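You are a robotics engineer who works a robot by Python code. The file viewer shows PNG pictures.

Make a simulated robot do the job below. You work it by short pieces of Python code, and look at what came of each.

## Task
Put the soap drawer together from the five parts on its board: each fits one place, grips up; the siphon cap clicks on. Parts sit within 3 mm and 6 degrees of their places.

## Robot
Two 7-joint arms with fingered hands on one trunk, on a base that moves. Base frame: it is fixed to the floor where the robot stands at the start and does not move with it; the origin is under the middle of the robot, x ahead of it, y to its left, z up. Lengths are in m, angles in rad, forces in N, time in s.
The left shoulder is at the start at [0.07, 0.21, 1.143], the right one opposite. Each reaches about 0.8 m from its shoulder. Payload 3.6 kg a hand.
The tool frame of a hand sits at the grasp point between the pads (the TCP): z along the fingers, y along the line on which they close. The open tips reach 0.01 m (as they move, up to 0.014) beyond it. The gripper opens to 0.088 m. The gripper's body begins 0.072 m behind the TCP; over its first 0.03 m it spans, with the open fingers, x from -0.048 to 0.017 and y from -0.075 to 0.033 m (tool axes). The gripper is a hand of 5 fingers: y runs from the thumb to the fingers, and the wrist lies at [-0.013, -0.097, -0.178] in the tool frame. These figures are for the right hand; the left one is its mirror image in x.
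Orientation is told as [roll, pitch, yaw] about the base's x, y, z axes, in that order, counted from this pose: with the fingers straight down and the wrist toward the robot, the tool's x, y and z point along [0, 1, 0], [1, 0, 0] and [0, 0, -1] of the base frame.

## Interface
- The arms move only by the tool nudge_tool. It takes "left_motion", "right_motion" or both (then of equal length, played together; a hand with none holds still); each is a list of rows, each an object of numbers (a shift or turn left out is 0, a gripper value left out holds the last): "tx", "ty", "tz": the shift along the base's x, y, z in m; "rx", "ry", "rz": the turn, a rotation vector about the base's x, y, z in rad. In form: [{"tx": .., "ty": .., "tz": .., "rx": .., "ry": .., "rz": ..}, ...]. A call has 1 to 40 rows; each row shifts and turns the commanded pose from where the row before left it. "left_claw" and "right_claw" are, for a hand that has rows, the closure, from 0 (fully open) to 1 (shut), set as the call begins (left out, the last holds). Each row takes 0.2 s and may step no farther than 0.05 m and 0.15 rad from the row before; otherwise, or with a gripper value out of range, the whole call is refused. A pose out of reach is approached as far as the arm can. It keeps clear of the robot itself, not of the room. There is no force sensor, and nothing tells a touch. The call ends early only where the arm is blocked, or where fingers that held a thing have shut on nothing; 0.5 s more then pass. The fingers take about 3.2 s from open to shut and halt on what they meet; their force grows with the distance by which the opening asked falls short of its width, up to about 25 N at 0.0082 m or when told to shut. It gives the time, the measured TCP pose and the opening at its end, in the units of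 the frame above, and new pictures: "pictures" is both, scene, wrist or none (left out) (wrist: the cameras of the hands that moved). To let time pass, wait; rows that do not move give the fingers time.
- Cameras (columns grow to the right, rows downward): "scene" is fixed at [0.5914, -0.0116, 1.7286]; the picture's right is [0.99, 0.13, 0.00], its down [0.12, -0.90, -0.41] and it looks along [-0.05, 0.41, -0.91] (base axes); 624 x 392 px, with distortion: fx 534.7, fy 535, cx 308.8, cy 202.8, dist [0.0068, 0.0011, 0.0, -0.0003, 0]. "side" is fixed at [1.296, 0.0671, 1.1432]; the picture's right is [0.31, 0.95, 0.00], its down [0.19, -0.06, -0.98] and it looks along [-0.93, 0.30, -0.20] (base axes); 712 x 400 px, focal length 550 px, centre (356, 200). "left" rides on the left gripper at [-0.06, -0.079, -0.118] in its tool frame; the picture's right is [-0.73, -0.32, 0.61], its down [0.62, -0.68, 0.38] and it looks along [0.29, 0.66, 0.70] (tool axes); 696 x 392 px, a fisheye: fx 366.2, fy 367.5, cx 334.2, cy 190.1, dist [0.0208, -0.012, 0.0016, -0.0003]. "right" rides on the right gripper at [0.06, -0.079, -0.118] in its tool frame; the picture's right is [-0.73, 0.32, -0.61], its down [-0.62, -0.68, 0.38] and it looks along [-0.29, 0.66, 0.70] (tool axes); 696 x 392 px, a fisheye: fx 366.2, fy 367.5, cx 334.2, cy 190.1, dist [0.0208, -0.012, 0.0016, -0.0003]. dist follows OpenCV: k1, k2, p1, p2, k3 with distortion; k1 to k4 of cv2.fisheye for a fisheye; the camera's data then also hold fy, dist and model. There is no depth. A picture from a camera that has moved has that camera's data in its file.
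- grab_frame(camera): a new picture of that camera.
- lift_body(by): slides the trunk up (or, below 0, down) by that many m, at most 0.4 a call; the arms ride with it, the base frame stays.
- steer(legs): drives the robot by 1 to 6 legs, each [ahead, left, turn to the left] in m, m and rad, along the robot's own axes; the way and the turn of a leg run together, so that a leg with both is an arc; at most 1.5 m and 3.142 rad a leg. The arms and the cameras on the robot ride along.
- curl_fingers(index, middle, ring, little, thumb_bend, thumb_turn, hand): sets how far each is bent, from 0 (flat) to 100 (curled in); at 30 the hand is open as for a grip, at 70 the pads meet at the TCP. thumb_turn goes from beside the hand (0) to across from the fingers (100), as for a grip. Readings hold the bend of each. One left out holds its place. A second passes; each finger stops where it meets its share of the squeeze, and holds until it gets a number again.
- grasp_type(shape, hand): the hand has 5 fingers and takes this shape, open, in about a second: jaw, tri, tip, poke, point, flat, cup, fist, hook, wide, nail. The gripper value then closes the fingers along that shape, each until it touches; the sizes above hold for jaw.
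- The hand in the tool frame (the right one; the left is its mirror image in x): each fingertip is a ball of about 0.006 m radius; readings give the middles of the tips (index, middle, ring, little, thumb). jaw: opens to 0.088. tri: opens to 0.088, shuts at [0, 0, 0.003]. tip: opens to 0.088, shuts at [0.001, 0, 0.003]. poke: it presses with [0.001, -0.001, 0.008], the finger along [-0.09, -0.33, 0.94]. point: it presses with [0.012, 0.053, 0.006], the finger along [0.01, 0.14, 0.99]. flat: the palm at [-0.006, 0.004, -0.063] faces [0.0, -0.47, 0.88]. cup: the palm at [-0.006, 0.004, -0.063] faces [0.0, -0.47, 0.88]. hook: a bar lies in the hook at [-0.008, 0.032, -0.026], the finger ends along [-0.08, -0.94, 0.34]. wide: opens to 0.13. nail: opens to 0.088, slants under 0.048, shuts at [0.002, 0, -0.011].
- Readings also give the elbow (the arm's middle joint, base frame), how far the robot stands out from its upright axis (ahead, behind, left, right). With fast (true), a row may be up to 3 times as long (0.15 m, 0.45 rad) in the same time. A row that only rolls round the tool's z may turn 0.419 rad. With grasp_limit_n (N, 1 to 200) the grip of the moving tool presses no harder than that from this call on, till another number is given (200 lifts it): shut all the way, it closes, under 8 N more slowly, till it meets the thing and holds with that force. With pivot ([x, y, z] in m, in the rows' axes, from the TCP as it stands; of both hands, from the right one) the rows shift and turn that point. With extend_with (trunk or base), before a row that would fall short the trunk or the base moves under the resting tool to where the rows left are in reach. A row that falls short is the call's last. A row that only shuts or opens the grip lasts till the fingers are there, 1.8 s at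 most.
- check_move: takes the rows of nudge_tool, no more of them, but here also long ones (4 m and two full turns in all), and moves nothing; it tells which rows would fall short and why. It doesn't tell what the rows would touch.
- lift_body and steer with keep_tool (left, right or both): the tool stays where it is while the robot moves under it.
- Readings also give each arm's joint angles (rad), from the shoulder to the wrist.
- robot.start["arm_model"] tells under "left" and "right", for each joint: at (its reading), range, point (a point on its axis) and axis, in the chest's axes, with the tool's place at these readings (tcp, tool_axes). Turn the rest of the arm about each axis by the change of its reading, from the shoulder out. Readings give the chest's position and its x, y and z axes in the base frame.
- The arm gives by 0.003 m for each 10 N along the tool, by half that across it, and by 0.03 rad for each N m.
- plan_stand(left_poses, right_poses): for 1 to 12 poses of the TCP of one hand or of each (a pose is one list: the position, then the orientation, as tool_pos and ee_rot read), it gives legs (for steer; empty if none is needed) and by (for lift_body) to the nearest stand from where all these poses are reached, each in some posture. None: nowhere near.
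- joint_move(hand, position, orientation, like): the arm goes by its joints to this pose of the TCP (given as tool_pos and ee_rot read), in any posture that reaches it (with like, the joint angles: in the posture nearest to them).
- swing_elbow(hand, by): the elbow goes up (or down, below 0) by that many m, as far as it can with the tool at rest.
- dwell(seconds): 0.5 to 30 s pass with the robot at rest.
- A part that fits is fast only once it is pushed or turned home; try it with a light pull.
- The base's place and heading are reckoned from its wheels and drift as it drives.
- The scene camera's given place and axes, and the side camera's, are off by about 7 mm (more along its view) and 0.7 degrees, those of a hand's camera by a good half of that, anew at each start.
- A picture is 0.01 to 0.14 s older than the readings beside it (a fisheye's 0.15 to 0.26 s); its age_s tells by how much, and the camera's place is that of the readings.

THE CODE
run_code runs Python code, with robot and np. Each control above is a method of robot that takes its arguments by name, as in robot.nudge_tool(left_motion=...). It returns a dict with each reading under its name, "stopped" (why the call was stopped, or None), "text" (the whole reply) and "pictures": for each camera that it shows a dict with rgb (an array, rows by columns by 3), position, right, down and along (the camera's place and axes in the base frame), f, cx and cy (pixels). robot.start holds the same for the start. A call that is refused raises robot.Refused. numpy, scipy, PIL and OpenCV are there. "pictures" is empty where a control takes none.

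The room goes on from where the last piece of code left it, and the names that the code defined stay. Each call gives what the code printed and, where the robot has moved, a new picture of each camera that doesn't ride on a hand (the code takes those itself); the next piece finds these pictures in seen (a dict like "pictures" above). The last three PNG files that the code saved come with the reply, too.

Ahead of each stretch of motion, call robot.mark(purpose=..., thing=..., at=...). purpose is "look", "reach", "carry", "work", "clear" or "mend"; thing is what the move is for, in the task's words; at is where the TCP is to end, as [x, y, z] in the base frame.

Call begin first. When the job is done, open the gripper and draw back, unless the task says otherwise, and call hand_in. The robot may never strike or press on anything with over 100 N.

Request:
begin()

```text
The code runs in /workdir/runs/start0.
t: 0.0
left_tool_pos: [0.4205, 0.3614, 1.1083]
left_ee_rot: [-0.001, 0.002, 0.0]
left_opening: 0.0877
left_shape: jaw
left_bend: [30.0, 30.0, 30.0, 30.0, 30.0, 97.0]
left_fingertips: [[-0.0045, 0.0491, 0.0015], [0.0087, 0.0497, 0.0033], [0.023, 0.0503, 0.0], [0.036, 0.0475, -0.0158], [-0.0001, -0.0503, 0.0012]]
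left_joint angles: [0.314, 1.677, 0.148, 2.166, 1.55, -1.361, 0.623]
left_elbow: [0.0852, 0.5192, 1.1881]
right_tool_pos: [0.5722, 0.0066, 1.1143]
right_ee_rot: [-0.002, 0.003, 0.001]
right_opening: 0.0877
right_shape: jaw
right_bend: [30.0, 30.0, 30.0, 30.0, 30.0, 97.0]
right_fingertips: [[0.0049, 0.0489, 0.0017], [-0.009, 0.0498, 0.0028], [-0.0233, 0.0504, 0.0004], [-0.0361, 0.0478, -0.0151], [0.0001, -0.0502, 0.0008]]
right_joint angles: [1.993, 0.29, -1.655, 1.511, 1.361, -1.412, 1.248]
right_elbow: [0.3466, -0.269, 1.2638]
trunk travel left (down, up): [-0.679, 0.261]
robot x, y, heading: [0.001, 0.0019, -0.006]
stands out: [0.636, 0.267, 0.586, 0.332]
chest position: [0.0025, 0.0014, 1.1429]
chest axes: [[1.0, 0.0, -0.0024], [0.0, 1.0, -0.0014], [0.0024, 0.0014, 1.0]]
at 0 s; pictures: scene, side
```

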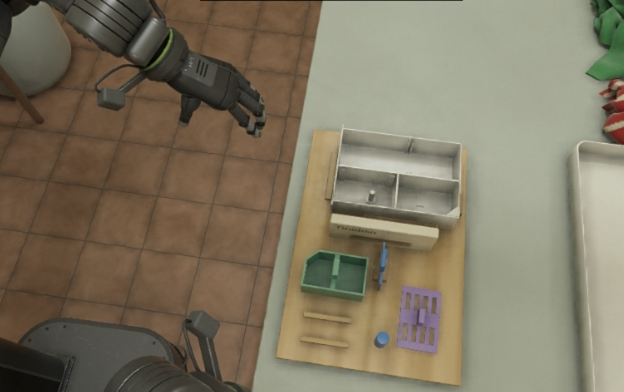

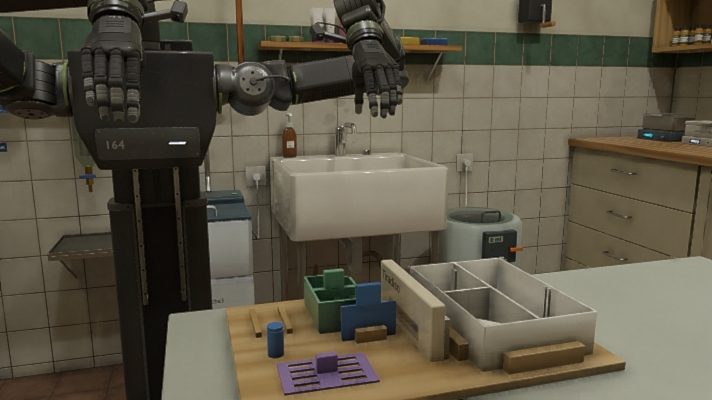

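```python
from PIL import Image
import cv2
print(robot.start.keys())
P={}
for c in ['scene','side','left','right']:
    r=robot.grab_frame(camera=c)
    P[c]=r['pictures'][c]
    print(c,{k:v for k,v in P[c].items() if k!='rgb'})
def crop(p,box,s,name):
    im=Image.fromarray(np.asarray(p['rgb']).astype(np.uint8)) if isinstance(p,dict) else Image.fromarray(p.astype(np.uint8))
    im=im.crop(box); im=im.resize((int(im.width*s),int(im.height*s)),Image.BICUBIC); im.save(name)
crop(P['scene'],(260,110,490,392),4,'a.png')
crop(P['side'],(210,240,640,400),3.5,'b.png')
Image.fromarray(np.vstack([P['left']['rgb'],P['right']['rgb']])).save('c.png')
print(robot.start['arm_model'])
```

```text
dict_keys(['stopped', 'text', 't', 'left_tool_pos', 'left_ee_rot', 'left_opening', 'left_shape', 'left_bend', 'left_fingertips', 'left_joint angles', 'left_elbow', 'right_tool_pos', 'right_ee_rot', 'right_opening', 'right_shape', 'right_bend', 'right_fingertips', 'right_joint angles', 'right_elbow', 'trunk travel left (down, up)', 'robot x, y, heading', 'stands out', 'chest position', 'chest axes', 'pictures', 'arm_model'])
scene {'position': array([ 0.5914, -0.0116,  1.7286]), 'right': array([0.9916, 0.129 , 0.    ]), 'down': array([ 0.1174, -0.9028, -0.4138]), 'along': array([-0.0534,  0.4104, -0.9104]), 'f': 534.7, 'cx': 308.8, 'cy': 202.8, 'fy': 535.0, 'dist': array([ 0.0068,  0.0011,  0.    , -0.0003,  0.    ]), 'model': 'radial', 'age_s': 0.104}
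side {'position': array([1.296 , 0.0671, 1.1432]), 'right': array([0.3057, 0.9521, 0.    ]), 'down': array([ 0.1905, -0.0612, -0.9798]), 'along': array([-0.9329,  0.2995, -0.2001]), 'f': 549.5, 'cx': 356.0, 'cy': 200.0, 'age_s': 0.105}
left {'position': array([0.3423, 0.302 , 1.2261]), 'right': array([-0.323 , -0.727 , -0.6058]), 'down': array([-0.6829,  0.6222, -0.3827]), 'along': array([ 0.6552,  0.2901, -0.6975]), 'f': 366.2, 'cx': 334.2, 'cy': 190.1, 'fy': 367.5, 'dist': array([ 0.0208, -0.012 ,  0.0016, -0.0003]), 'model': 'fisheye', 'age_s': 0.19}
right {'position': array([0.4929, 0.0659, 1.2317]), 'right': array([ 0.3233, -0.7257,  0.6072]), 'down': array([-0.681 , -0.624 , -0.3832]), 'along': array([ 0.6571, -0.2896, -0.696 ]), 'f': 366.2, 'cx': 334.2, 'cy': 190.1, 'fy': 367.5, 'dist': array([ 0.0208, -0.012 ,  0.0016, -0.0003]), 'model': 'fisheye', 'age_s': 0.18}
{'left': {'at': [0.31364, 1.67656, 0.14853, 2.16595, 1.54915, -1.36066, 0.62238], 'range': [[-1.15192, 2.96706], [-0.40143, 2.56563], [-2.56563, 2.56563], [0.03491, 2.51327], [-2.86234, 2.86234], [-1.41372, 1.41372], [-3.00197, 3.00197]], 'point': [[0.0672, 0.1408, 0.0005], [0.0672, 0.2087, 0.0006], [0.0642, 0.3002, 0.01], [0.0832, 0.5132, 0.0448], [0.1677, 0.4837, 0.0838], [0.318, 0.3707, 0.1459], [0.3512, 0.3708, 0.1021]], 'axis': [[0.0, -1.0, -0.0014], [0.9504, -0.0004, 0.3109], [0.0328, -0.9943, -0.1018], [0.4464, 0.1057, -0.8886], [-0.7589, 0.5709, -0.3134], [-0.4643, -0.8117, -0.3543], [-0.6049, -0.0015, 0.7963]], 'slides': [False, False, False, False, False, False, False], 'tcp': [0.4155, 0.3584, -0.0316], 'tool_axes': [[0.0001, 1.0, 0.002], [1.0, -0.0001, 0.0039], [0.0039, 0.002, -1.0]]}, 'right': {'at': [1.99247, 0.29007, -1.65475, 1.51146, 1.36153, -1.41197, 1.24756], 'range': [[-1.15192, 2.96706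], [-0.40143, 2.56563], [-2.56563, 2.56563], [0.03491, 2.51327], [-2.86234, 2.86234], [-1.41372, 1.41372], [-3.00197, 3.00197]], 'point': [[0.0672, -0.144, 0.0001], [0.0672, -0.2119, 0.0], [0.1476, -0.2383, 0.0363], [0.3437, -0.272, 0.1221], [0.4008, -0.1947, 0.1395], [0.4692, -0.0093, 0.1525], [0.5025, -0.0093, 0.1087]], 'axis': [[0.0, -1.0, -0.0014], [0.4114, 0.0013, -0.9114], [0.8734, -0.2866, 0.3939], [-0.3881, 0.0791, 0.9182], [0.3455, 0.9361, 0.0654], [0.7551, -0.3187, 0.573], [0.6048, 0.0014, -0.7963]], 'slides': [False, False, False, False, False, False, False], 'tcp': [0.5667, 0.0036, -0.025], 'tool_axes': [[0.0, 1.0, 0.0017], [1.0, 0.0, 0.0038], [0.0038, 0.0017, -1.0]]}}
at 0 s; pictures: a.png, b.png, c.png
```

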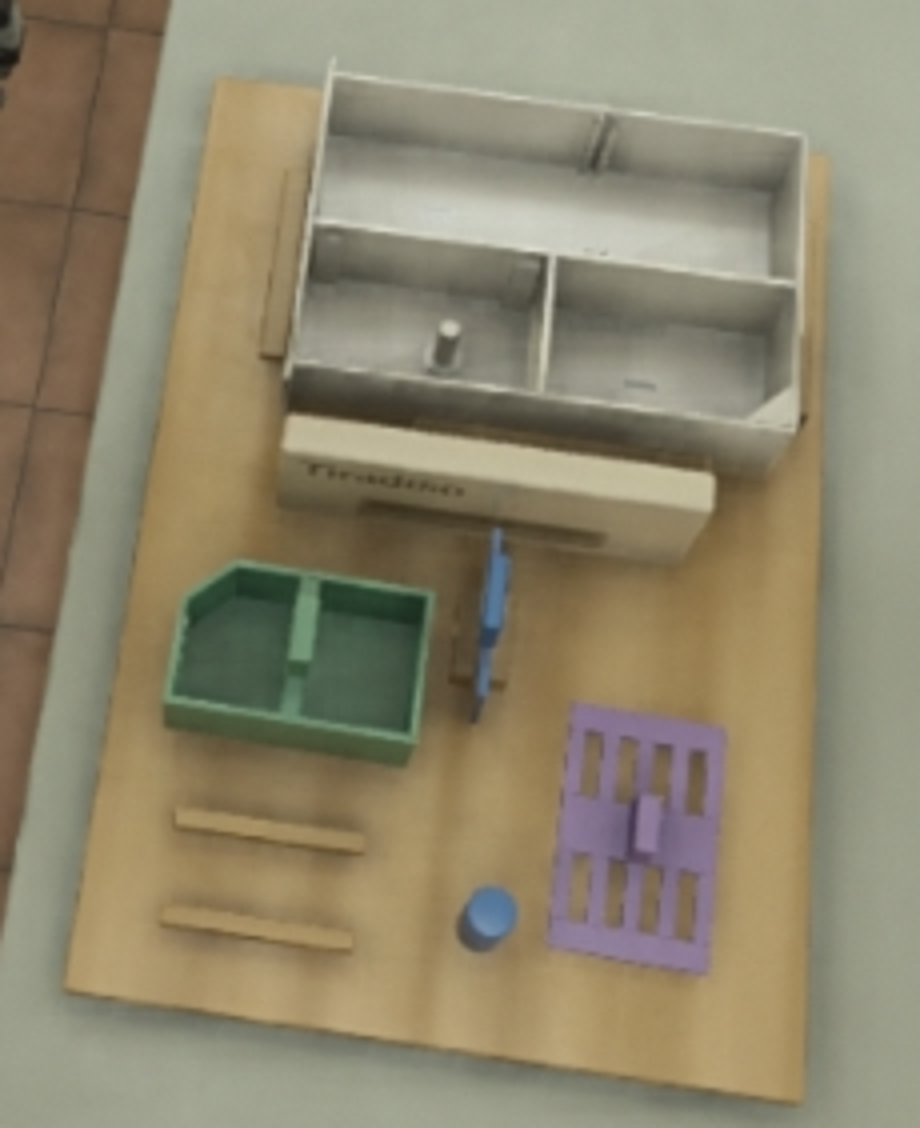

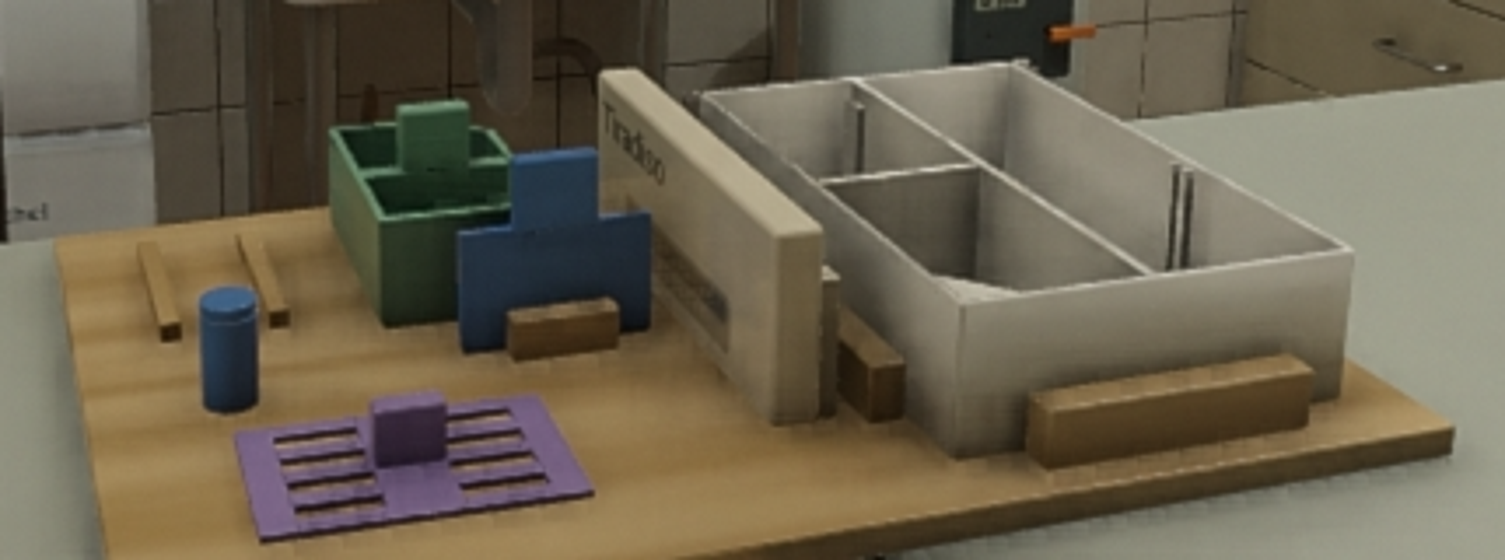

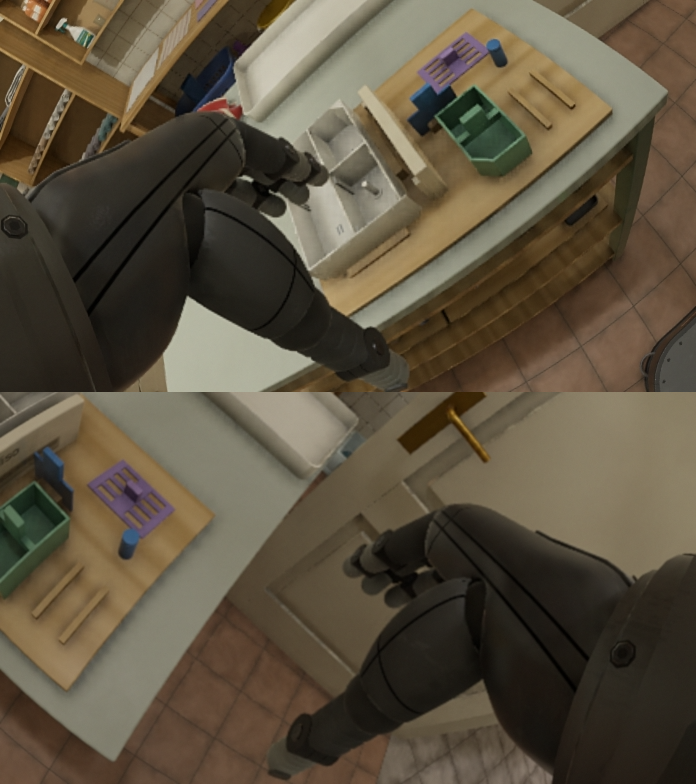

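```python
def avg(c,n=8):
    ims=[]
    for i in range(n):
        r=robot.grab_frame(camera=c); p=r['pictures'][c]; ims.append(p['rgb'].astype(float))
    q=dict(p); q['rgb']=np.mean(ims,0); q['t']=r.get('t'); return q
A={c:avg(c) for c in ['scene','side','left','right']}
print(np.abs(A['scene']['rgb']-P['scene']['rgb']).mean(), A['scene']['t'])
from PIL import ImageDraw
def crop(p,box,s,name,grid=10,gain=1.0,pts=None,segs=None):
    a=np.clip(np.asarray(p['rgb'],float)*gain,0,255).astype(np.uint8)
    im=Image.fromarray(a).crop(box); im=im.resize((int(im.width*s),int(im.height*s)),Image.LANCZOS)
    d=ImageDraw.Draw(im)
    f=lambda u,v:((u+0.5-box[0])*s,(v+0.5-box[1])*s)
    if grid:
        for u in range(-(-box[0]//grid)*grid,box[2],grid):
            x=f(u,0)[0]; d.line([(x,0),(x,8)],fill=(255,255,0)); d.text((x+2,8),str(u),fill=(255,255,0))
        for v in range(-(-box[1]//grid)*grid,box[3],grid):
            y=f(0,v)[1]; d.line([(0,y),(8,y)],fill=(255,255,0)); d.text((10,y-5),str(v),fill=(255,255,0))
    if pts is not None:
        for q in pts:
            x,y=f(*q); d.ellipse([x-2,y-2,x+2,y+2],outline=(255,0,0))
    if segs is not None:
        for q in segs:
            d.line([f(*w) for w in q],fill=(255,0,0))
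    if name: im.save(name)
    return im
crop(A['scene'],(315,115,475,260),7,'a.png')
crop(A['side'],(370,245,630,390),5.5,'b.png')
crop(A['left'],(280,70,460,290),5,'c.png')
```

```text
0.6815953144078144 None
at 0 s; pictures: a.png, b.png, c.png
```

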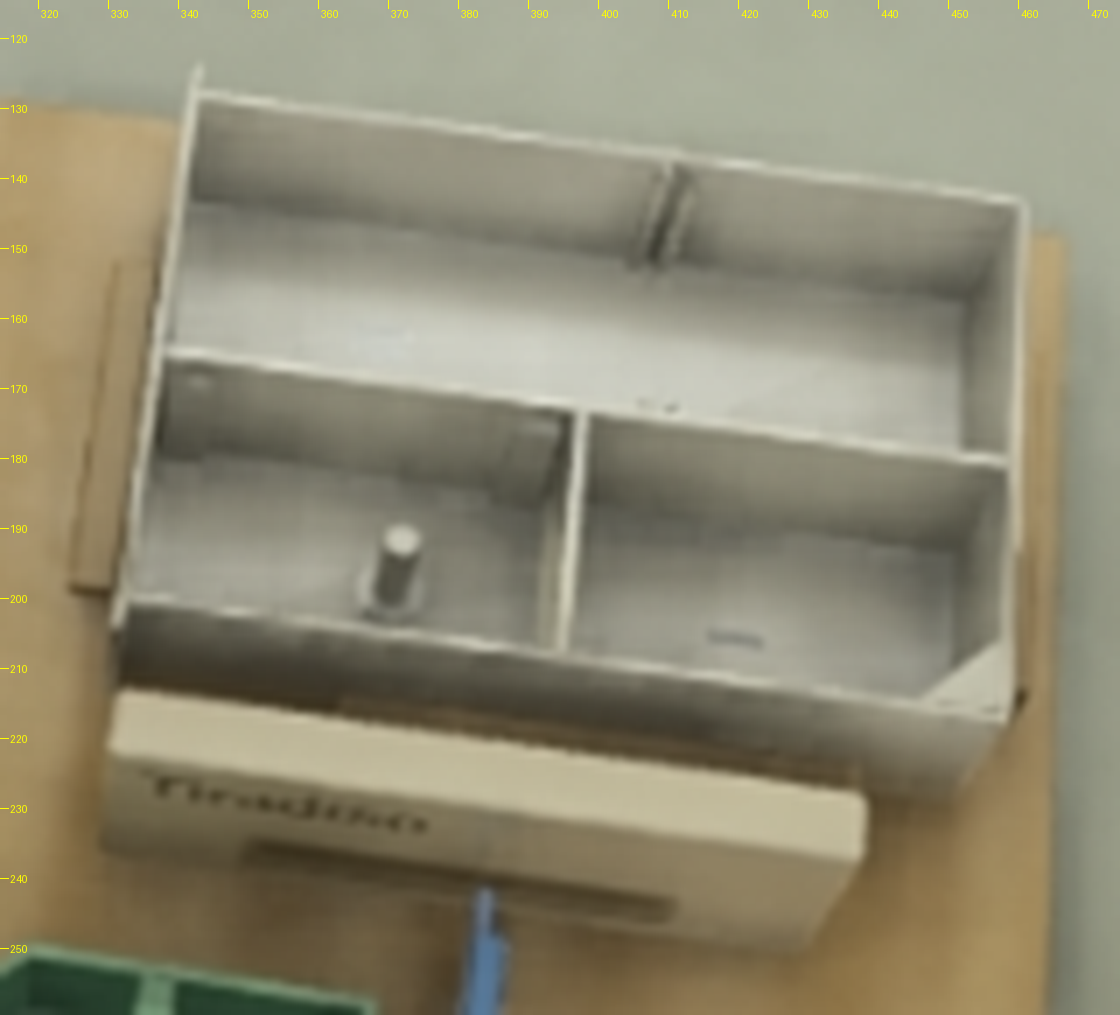

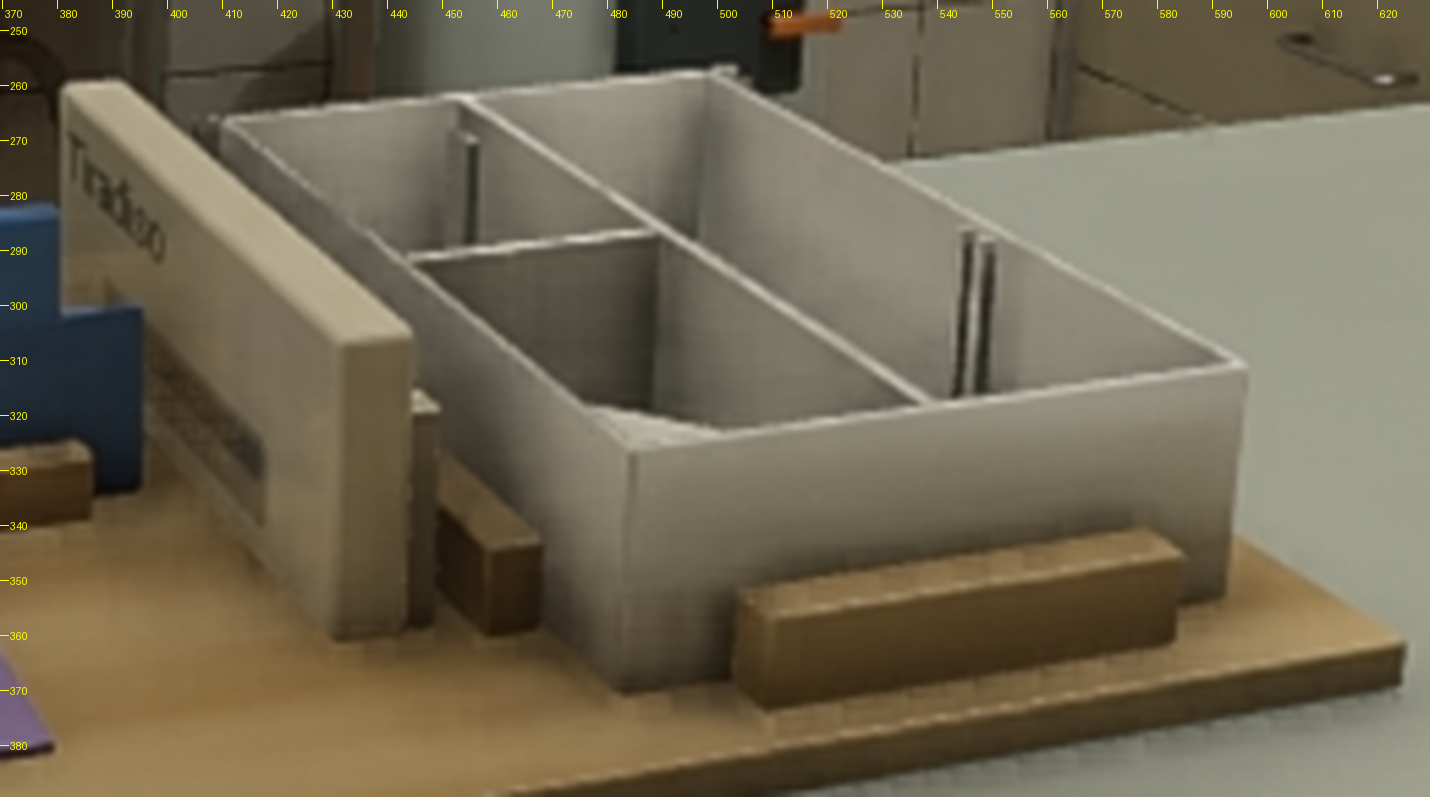

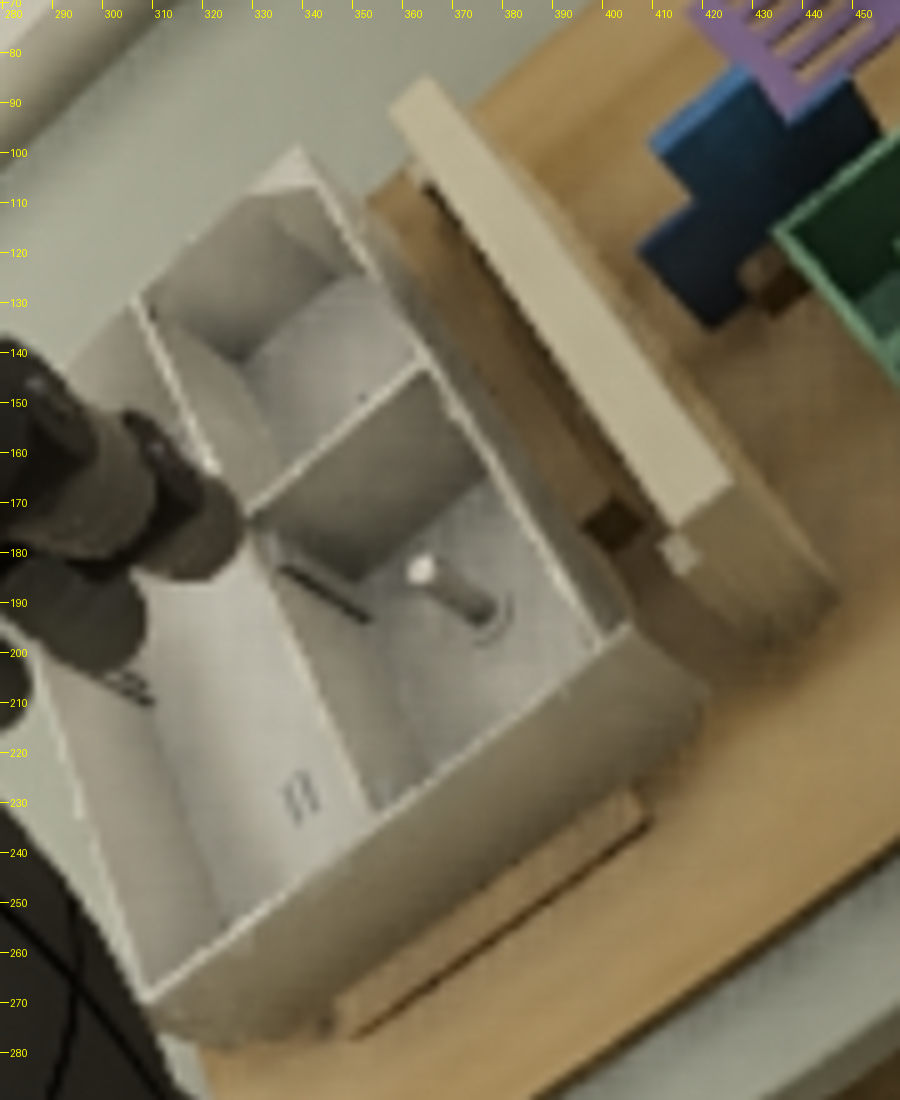

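```python
crop(A['scene'],(270,230,470,392),6.5,'a.png',gain=1.2)
crop(A['side'],(220,255,420,400),7,'b.png',gain=1.3)
crop(A['left'],(390,0,630,210),5,'c.png',gain=1.3)
```

```text
at 0 s; pictures: a.png, b.png, c.png
```

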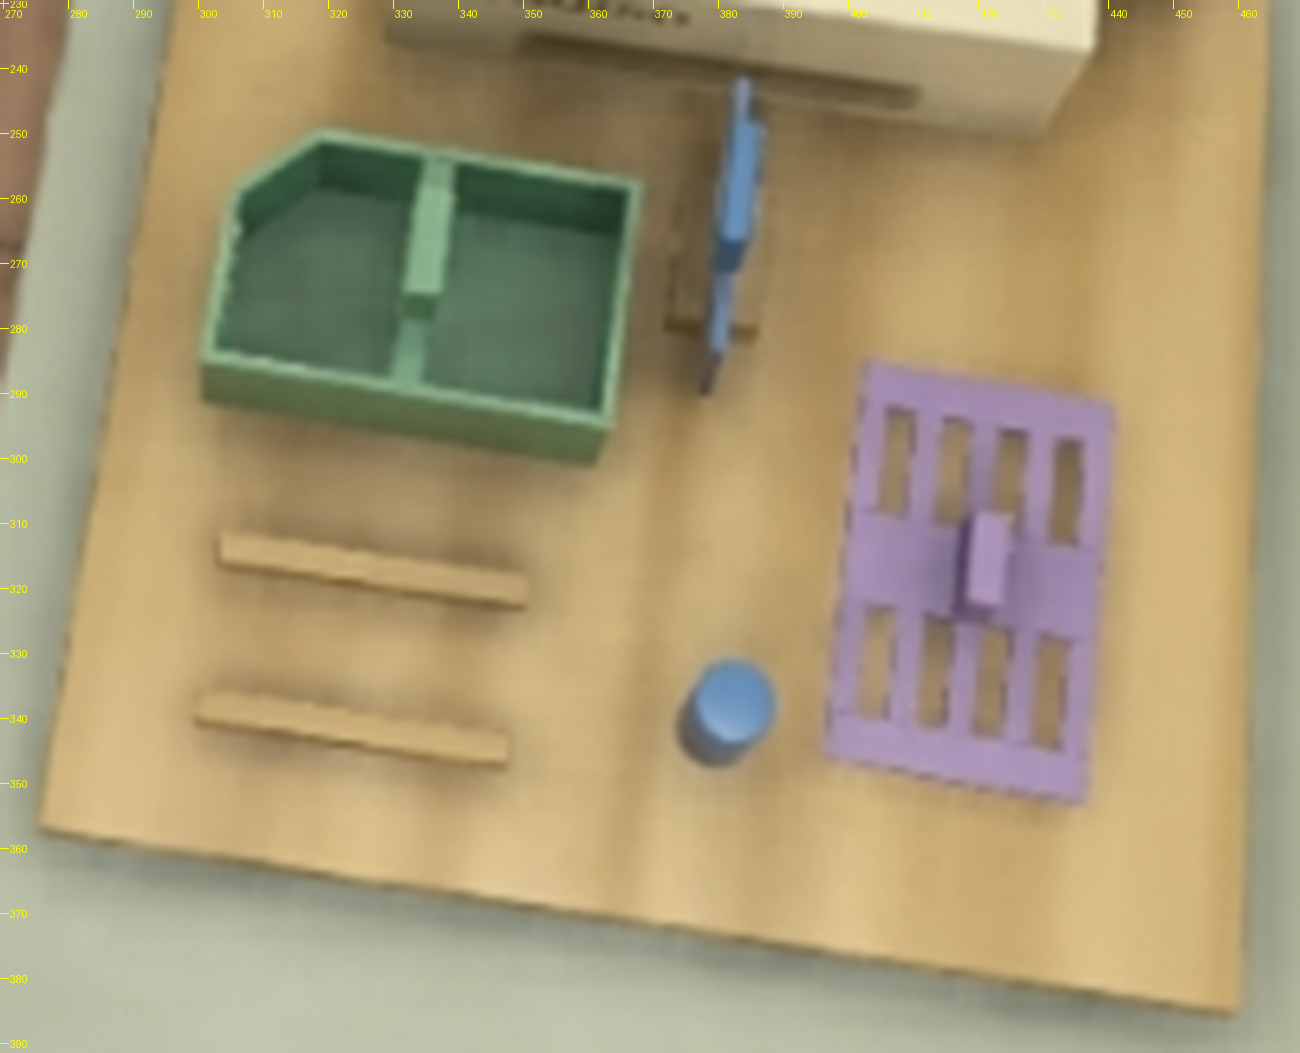

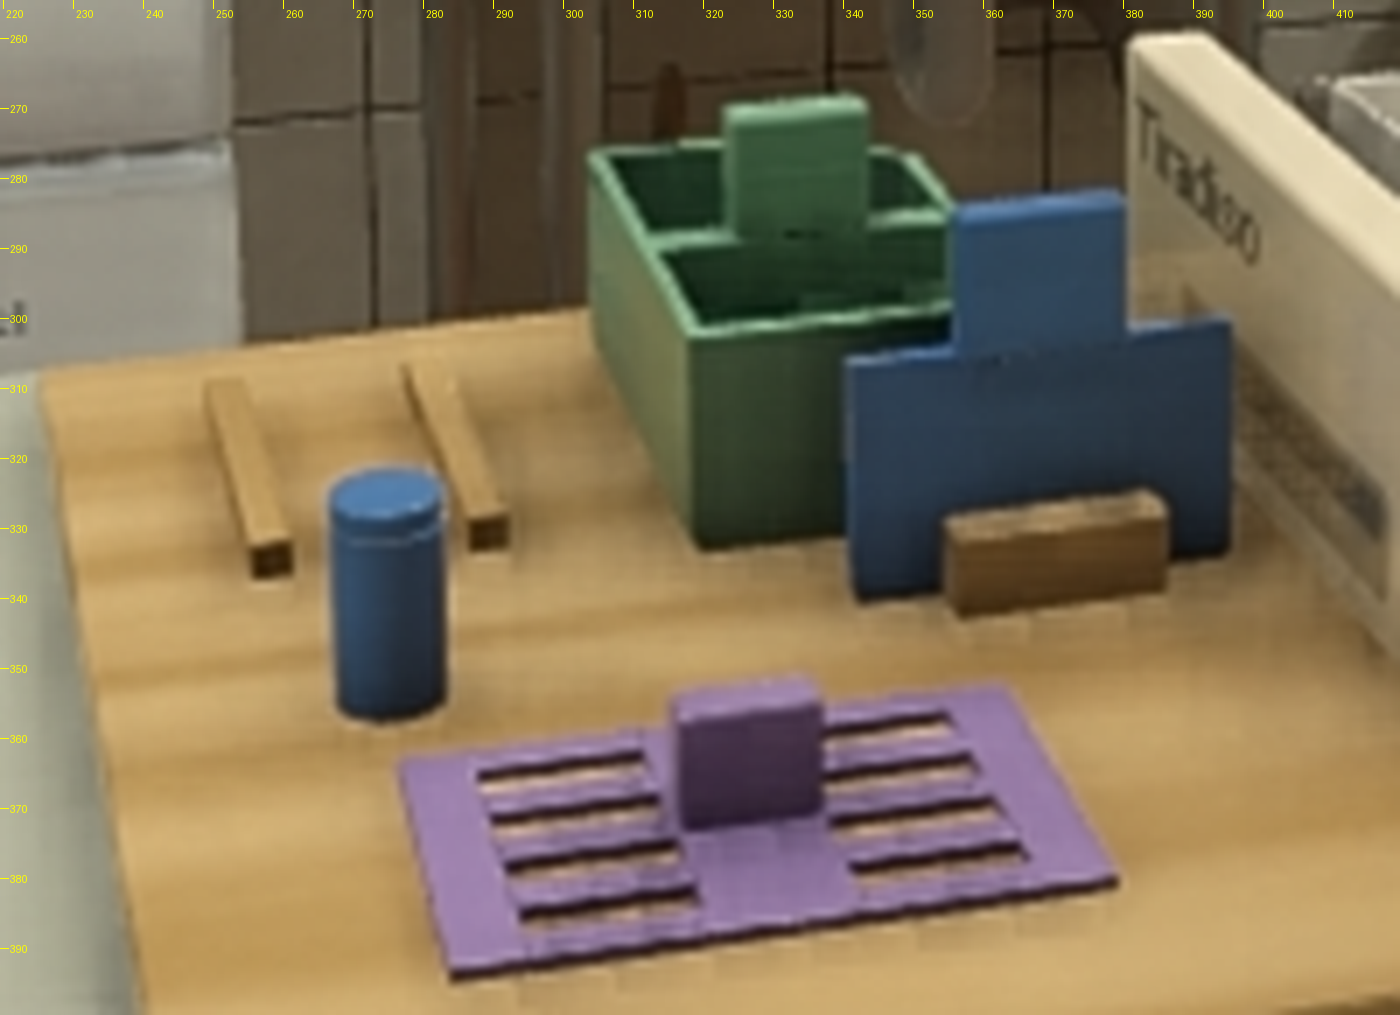

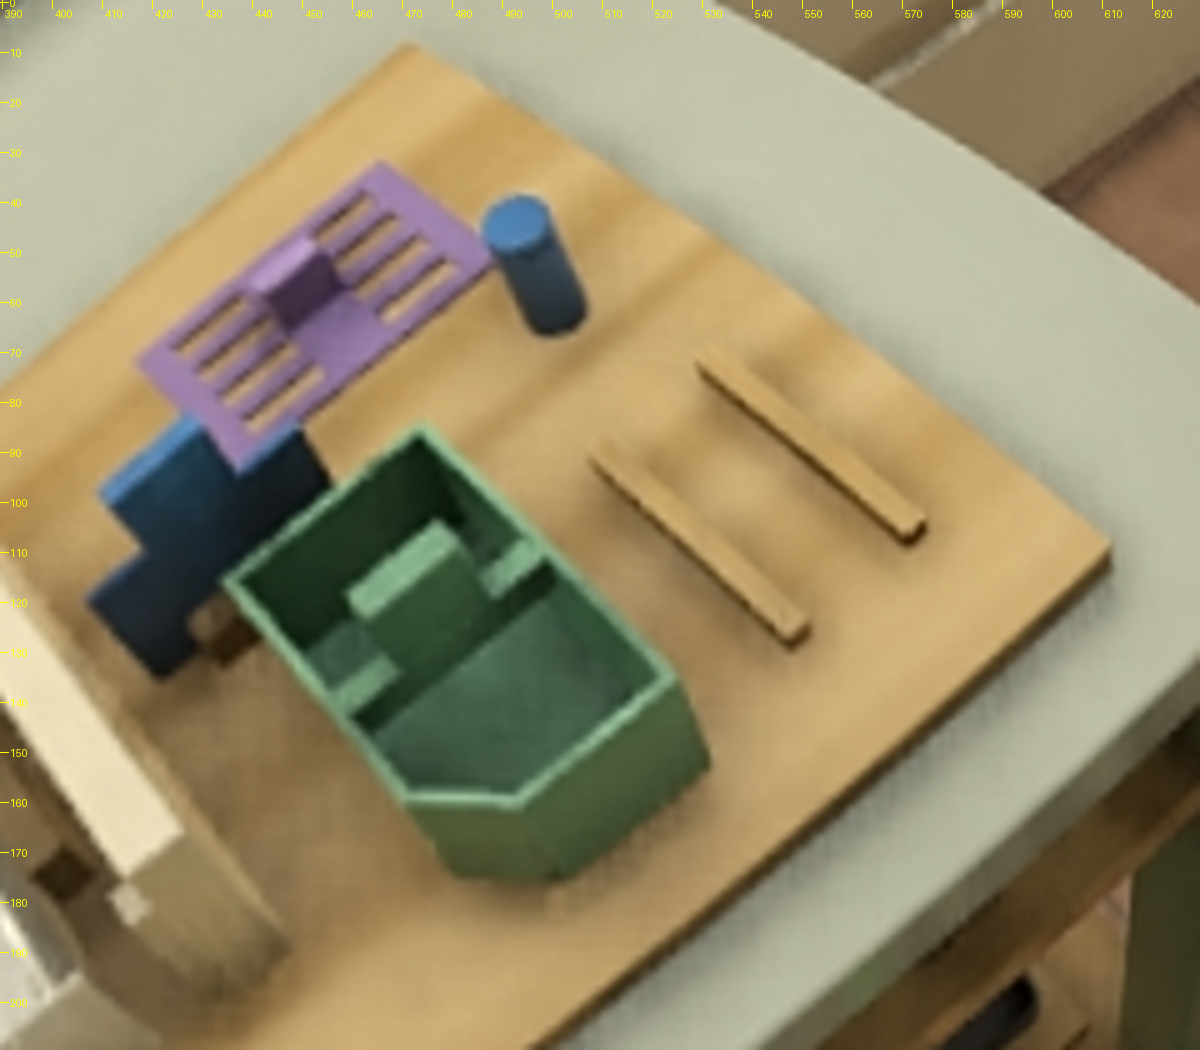

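```python
crop(A['right'],(0,0,230,310),4,'a.png',gain=1.3)
crop(A['left'],(280,160,460,330),6,'b.png',gain=1.3)
crop(A['scene'],(300,115,370,245),9,'c.png',gain=1.2)
```

```text
at 0 s; pictures: a.png, b.png, c.png
```

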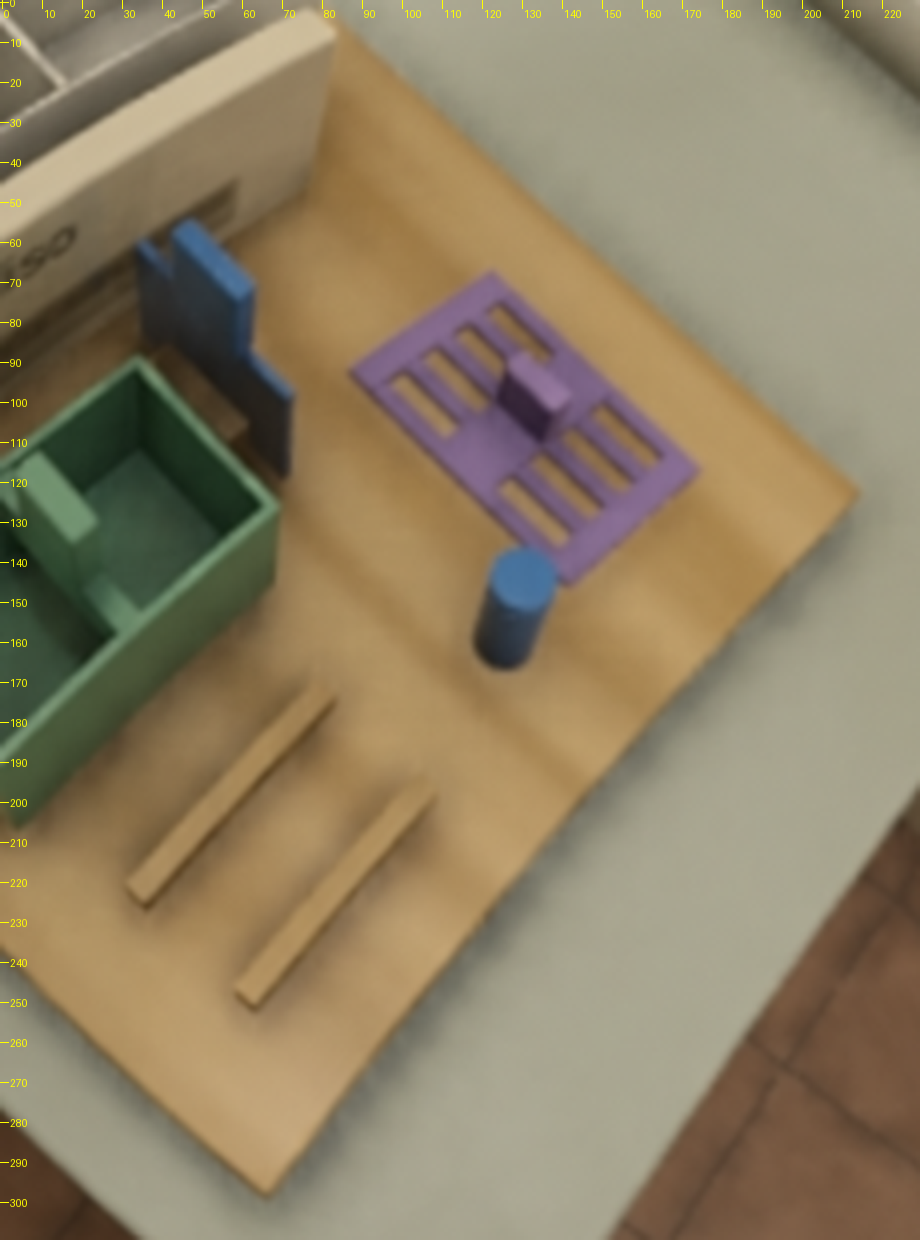

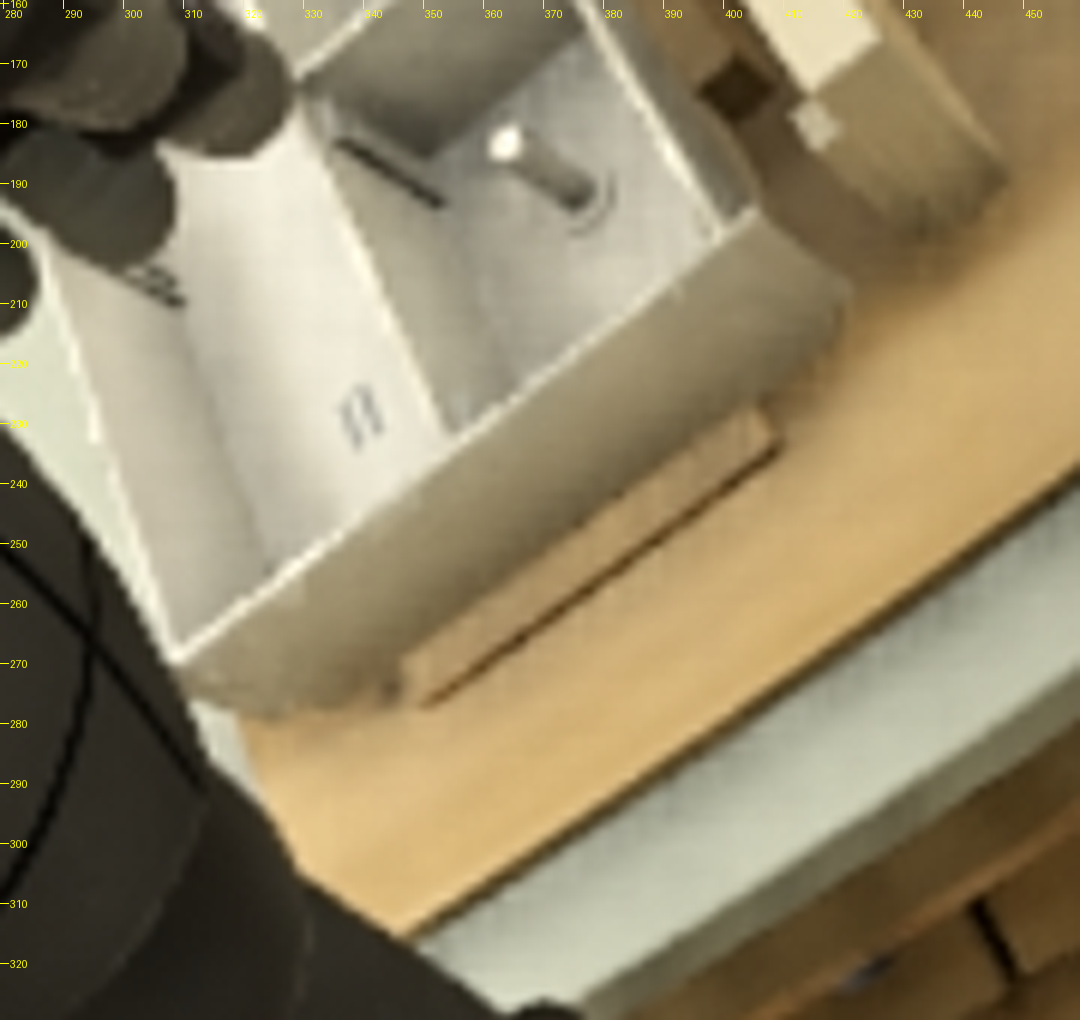

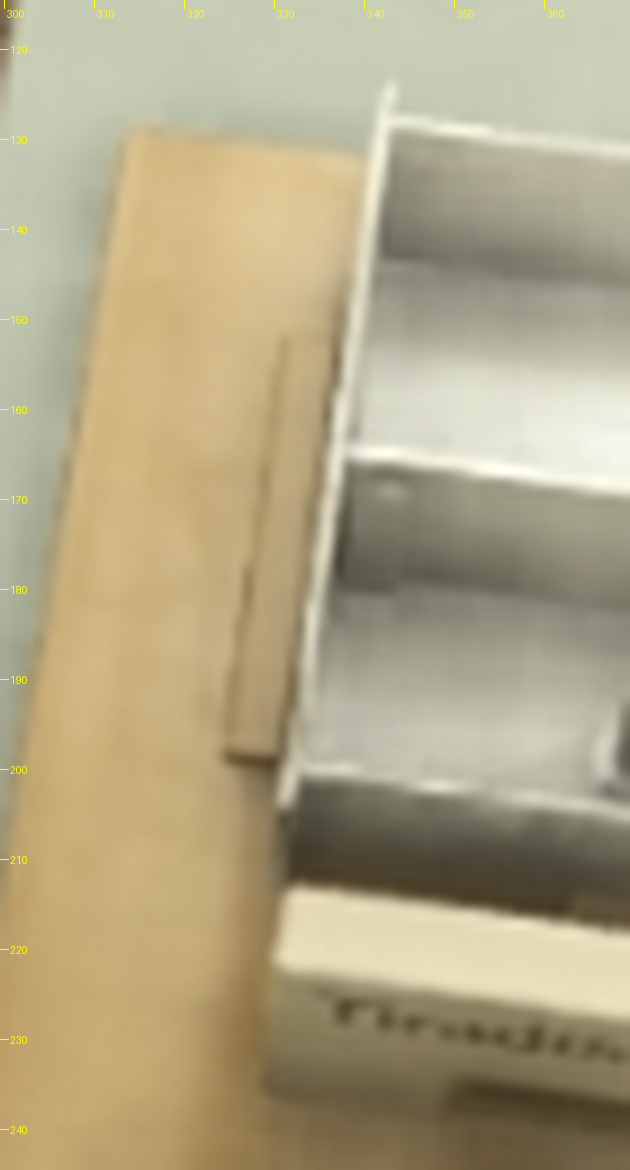

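```python
from scipy.optimize import least_squares
from scipy.spatial.transform import Rotation as Rot
np.set_printoptions(precision=4,suppress=True,linewidth=160)
def camR(p):
    M=np.array([p['right'],p['down'],p['along']]).T
    U,_,Vt=np.linalg.svd(M); return U@Vt
def pose(p,d=None):
    R=camR(p); t=np.array(p['position'],float)
    if d is not None:
        t=t+R@d[:3]; R=R@Rot.from_rotvec(d[3:6]).as_matrix()
    return R,t
def proj(p,X,d=None):
    R,t=pose(p,d); X=np.atleast_2d(X); c=(X-t)@R
    fx=p['f']; fy=p.get('fy',fx); k=p.get('dist')
    if p.get('model')=='fisheye':
        r=np.hypot(c[:,0],c[:,1])+1e-12; th=np.arctan2(r,c[:,2])
        td=th*(1+k[0]*th**2+k[1]*th**4+k[2]*th**6+k[3]*th**8)
        x=c[:,0]/r*td; y=c[:,1]/r*td
    else:
        x=c[:,0]/c[:,2]; y=c[:,1]/c[:,2]
        if k is not None:
            r2=x*x+y*y; s=1+k[0]*r2+k[1]*r2**2+k[4]*r2**3
            x,y=x*s+2*k[2]*x*y+k[3]*(r2+2*x*x), y*s+k[2]*(r2+2*y*y)+2*k[3]*x*y
    return np.c_[fx*x+p['cx'],fy*y+p['cy']]
def ray(p,uv,d=None):
    R,t=pose(p,d); K=np.array([[p['f'],0,p['cx']],[0,p.get('fy',p['f']),p['cy']],[0,0,1]])
    uv=np.array(uv,float).reshape(-1,1,2)
    if p.get('model')=='fisheye': n=cv2.fisheye.undistortPoints(uv,K,np.array(p['dist'],float))
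    else: n=cv2.undistortPoints(uv,K,np.array(p.get('dist',np.zeros(5)),float))
    v=R@np.r_[n.ravel()[:2],1]; return t,v/np.linalg.norm(v)
def onz(p,uv,z,d=None):
    t,v=ray(p,uv,d); return t+v*(z-t[2])/v[2]
def tri(rs):
    M=np.zeros((3,3));b=np.zeros(3)
    for t,v in rs:
        Q=np.eye(3)-np.outer(v,v); M+=Q; b+=Q@t
    return np.linalg.solve(M,b)
OBS=[]
def add(img,box0,s,dd):
    for n,(x,y) in dd.items(): OBS.append((img,n,np.array([box0[0]+x/s-0.5,box0[1]+y/s-0.5])))
add('scene',(315,115),7,dict(dBL=(1028,200),dBR=(1011,723),fL=(200,65),fR=(117,627),mF=(161,351),mC=(583,407),cR=(562,655),mB=(1016,462),lF=(195,93),rF=(122,598),post=(401,540),pNP=(119,688),pNM=(108,750),pFP=(868,793),pFM=(865,860)))
add('side',(370,245),5.5,dict(dBL=(1246,364),dBR=(630,452),mF=(461,97),mC=(661,230),cR=(410,260),mB=(930,405),lF=(712,73),rF=(226,122),fL=(738,69),fR=(195,126),pNM=(62,87),pNP=(122,80),pFM=(340,345),pFP=(413,335),bFL=(1407,643),dBRb=(622,695),dBLb=(1226,599),pFMb=(335,643)))
add('left',(280,70),5,dict(dBR=(298,145),mB=(135,298),cR=(424,360),mC=(246,515),mF=(381,820),rF=(603,648),fR=(632,625),lF=(147,997),post=(421,570),pFP=(387,110),pFM=(428,74),pNM=(735,483),pNP=(678,528)))
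add('scene',(270,230),6.5,dict(bNR=(40,828),bFR=(1239,1016),gNL=(866,358),gFL=(1117,402),gFR=(1086,805),gNR=(825,757),cap=(735,701),tFL=(642,182),tFR=(612,426),tNR=(200,360),tC1=(233,187),tC2=(319,128),vL=(743,78),vR=(719,350),gt=(988,558),vt=(738,181),tt=(428,241),pFMb=(1040,137)))
add('scene',(315,115),7,dict(bFL=(1066,234)))
add('scene',(300,115),9,dict(bNL=(127,126)))
add('side',(220,255),7,dict(bNR=(40,370),gNL=(1006,685),gFL=(1119,875),gFR=(451,970),gNR=(397,760),cap=(386,492),tFR=(692,337),tNR=(587,151),vL=(1231,317),vR=(845,360),gt=(747,692),vt=(1039,202),tt=(795,107)))
add('left',(390,0),5,dict(bNR=(1112,545),bFR=(410,42),gFL=(135,360),gFR=(381,159),cap=(516,221),tFL=(222,581),tFR=(422,421),tNR=(677,678),tC1=(519,808),tC2=(405,802),vL=(88,601),vR=(300,425),gt=(281,264),tt=(404,569)))
add('left',(280,160),6,dict(bNL=(365,968))); OBS.pop()
add('right',(0,0),4,dict(bNR=(267,1197),bFR=(861,492),gNL=(348,371),gFL=(492,270),gFR=(702,469),gNR=(567,587),cap=(524,578),tFL=(137,354),tFR=(281,507),vL=(141,240),vR=(290,393),gt=(538,380),vt=(213,259),tt=(58,496),pFM=(338,35),cR=(65,90)))
IM=dict(A); CAM={c:c for c in A}
cams=['scene','side','left','right']
names=sorted({n for _,n,_ in OBS if sum(o[1]==n for o in OBS)>=2})
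X0=np.array([tri([ray(IM[i],uv) for i,m,uv in OBS if m==n]) for n in names])
sig={'scene':[.005,.005,.008,.009,.009,.009],'side':[.005,.005,.008,.009,.009,.009],'left':[.003,.003,.004,.005,.005,.005],'right':[.003,.003,.004,.005,.005,.005]}
def res(x):
    D={c:x[6*i:6*i+6] for i,c in enumerate(cams)}; X=x[24:].reshape(-1,3); r=[]
    for i,n,uv in OBS:
        if n in names: r+=list((proj(IM[i],X[names.index(n)],D[CAM[i]])[0]-uv)/0.4)
    for c in cams: r+=list(D[c]/np.array(sig[c]))
    return np.array(r)
s=least_squares(res,np.r_[np.zeros(24),X0.ravel()],loss='soft_l1')
D={c:s.x[6*i:6*i+6] for i,c in enumerate(cams)}; XP=dict(zip(names,s.x[24:].reshape(-1,3)))
print(D); print('rms',np.sqrt(np.mean(s.fun**2))*.4)
for n in names: print(n,XP[n],[ (i,np.round(proj(IM[i],XP[n],D[i])[0]-uv,1).tolist()) for i,m,uv in OBS if m==n])
```

```text
{'scene': array([-0.0002,  0.0029,  0.0024, -0.002 ,  0.0013, -0.0036]), 'side': array([-0.0005, -0.0011, -0.0041, -0.0007, -0.0067,  0.0006]), 'left': array([-0.0004,  0.    ,  0.0016, -0.0025,  0.0018,  0.0035]), 'right': array([-0.0003,  0.0002, -0.0025,  0.001 ,  0.0016, -0.0007])}
rms 0.21634863424006517
bFL [0.8273 0.5444 0.8292] [('side', [-0.0, 0.0]), ('scene', [0.0, -0.1])]
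bFR [0.8212 0.1042 0.8301] [('scene', [0.1, -0.3]), ('left', [0.0, -0.0]), ('right', [0.1, 0.2])]
bNR [0.5223 0.1086 0.8308] [('scene', [-0.7, 0.1]), ('side', [-0.0, -0.0]), ('left', [0.0, 0.1]), ('right', [0.1, -0.3])]
cR [0.6914 0.3741 0.8854] [('scene', [0.2, -0.4]), ('side', [-0.8, 0.3]), ('left', [0.2, 0.1]), ('right', [-0.1, -0.5])]
cap [0.6887 0.1552 0.8691] [('scene', [-0.0, 0.1]), ('side', [-0.1, -0.1]), ('left', [-0.1, 0.3]), ('right', [0.1, -0.0])]
dBL [0.8025 0.5181 0.886 ] [('scene', [0.1, -0.1]), ('side', [-0.1, 0.0])]
dBR [0.8005 0.3701 0.8854] [('scene', [-0.1, -0.2]), ('side', [0.1, 0.0]), ('left', [0.1, -0.2])]
fL [0.5852 0.5303 0.8857] [('scene', [-0.0, 0.0]), ('side', [0.0, -0.0])]
fR [0.5825 0.3662 0.8851] [('scene', [0.2, 0.1]), ('side', [0.3, -0.2]), ('left', [0.3, 0.1])]
gFL [0.786  0.2525 0.834 ] [('scene', [-0.0, 0.1]), ('side', [-0.1, -0.0]), ('left', [-0.3, 0.2]), ('right', [0.1, 0.0])]
gFR [0.7816 0.1487 0.8341] [('scene', [0.1, -0.1]), ('side', [-0.2, -0.0]), ('left', [-0.1, 0.1]), ('right', [0.0, -0.0])]
gNL [0.7203 0.2556 0.8334] [('scene', [0.0, 0.2]), ('side', [-0.1, 0.0]), ('right', [-0.1, -0.1])]
gNR [0.7156 0.1518 0.8338] [('scene', [-0.4, -0.2]), ('side', [0.1, 0.0]), ('right', [0.4, 0.0])]
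gt [0.7508 0.2023 0.8553] [('scene', [0.1, -0.3]), ('side', [-0.0, 0.0]), ('left', [0.6, -0.0]), ('right', [-0.0, -0.1])]
lF [0.5853 0.5218 0.8855] [('scene', [0.2, -0.0]), ('side', [0.0, -0.1]), ('left', [0.1, 0.1])]
mB [0.7999 0.4411 0.8858] [('scene', [-0.4, -0.0]), ('side', [0.2, 0.0]), ('left', [0.1, -0.3])]
mC [0.6924 0.441  0.886 ] [('scene', [0.3, 0.6]), ('side', [-0.3, 0.0]), ('left', [-0.8, 0.4])]
mF [0.5844 0.4434 0.8856] [('scene', [-0.1, 0.3]), ('side', [-0.2, 0.1]), ('left', [-0.5, 0.1])]
pFM [0.7635 0.3237 0.8998] [('scene', [-0.1, -0.2]), ('side', [0.5, -0.2]), ('left', [0.5, -0.1]), ('right', [0.1, 0.2])]
pFMb [0.7635 0.3238 0.8325] [('side', [0.0, -0.0]), ('scene', [-0.0, 0.1])]
pFP [0.7638 0.3399 0.9   ] [('scene', [0.0, 0.3]), ('side', [0.3, -0.2]), ('left', [0.2, 0.0])]
pNM [0.584  0.3271 0.9001] [('scene', [0.1, 0.2]), ('side', [0.0, -0.1]), ('left', [-0.0, 0.1])]
pNP [0.5846 0.3434 0.9004] [('scene', [-0.1, 0.1]), ('side', [-0.2, 0.1]), ('left', [-0.3, 0.1])]
post [0.6508 0.4086 0.8682] [('scene', [0.1, -0.5]), ('left', [0.3, -0.1])]
rF [0.5827 0.3747 0.8851] [('scene', [0.1, -0.2]), ('side', [0.1, -0.1]), ('left', [0.3, -0.0])]
tC1 [0.5504 0.2666 0.8745] [('scene', [-0.2, 0.2]), ('left', [-0.2, 0.0])]
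tC2 [0.5702 0.285  0.875 ] [('scene', [-0.2, 0.3]), ('left', [-0.2, 0.0])]
tFL [0.6544 0.2825 0.8757] [('scene', [-0.0, -0.4]), ('left', [0.1, 0.0]), ('right', [0.1, 0.0])]
tFR [0.6524 0.2172 0.8749] [('scene', [-0.2, 0.2]), ('side', [-0.2, 0.2]), ('left', [-0.2, -0.0]), ('right', [-0.2, -0.2])]
tNR [0.5486 0.2208 0.8754] [('scene', [0.0, -0.1]), ('side', [0.4, 0.1]), ('left', [0.3, -0.2])]
tt [0.6017 0.2512 0.899 ] [('scene', [0.1, 0.2]), ('side', [0.2, 0.2]), ('left', [0.1, -0.4]), ('right', [-0.5, -0.0])]
vL [0.6786 0.3126 0.8775] [('scene', [0.4, 0.2]), ('side', [-0.1, -0.1]), ('left', [-0.6, 0.1]), ('right', [-0.1, 0.3])]
vR [0.677  0.2399 0.8775] [('scene', [-0.2, -0.1]), ('side', [0.2, 0.0]), ('left', [-0.4, -0.4]), ('right', [0.0, 0.7])]
vt [0.6765 0.276  0.903 ] [('scene', [0.3, -0.1]), ('side', [-0.2, 0.0]), ('right', [-0.1, 0.1])]
at 0 s; pictures: none, as the robot has not moved
```

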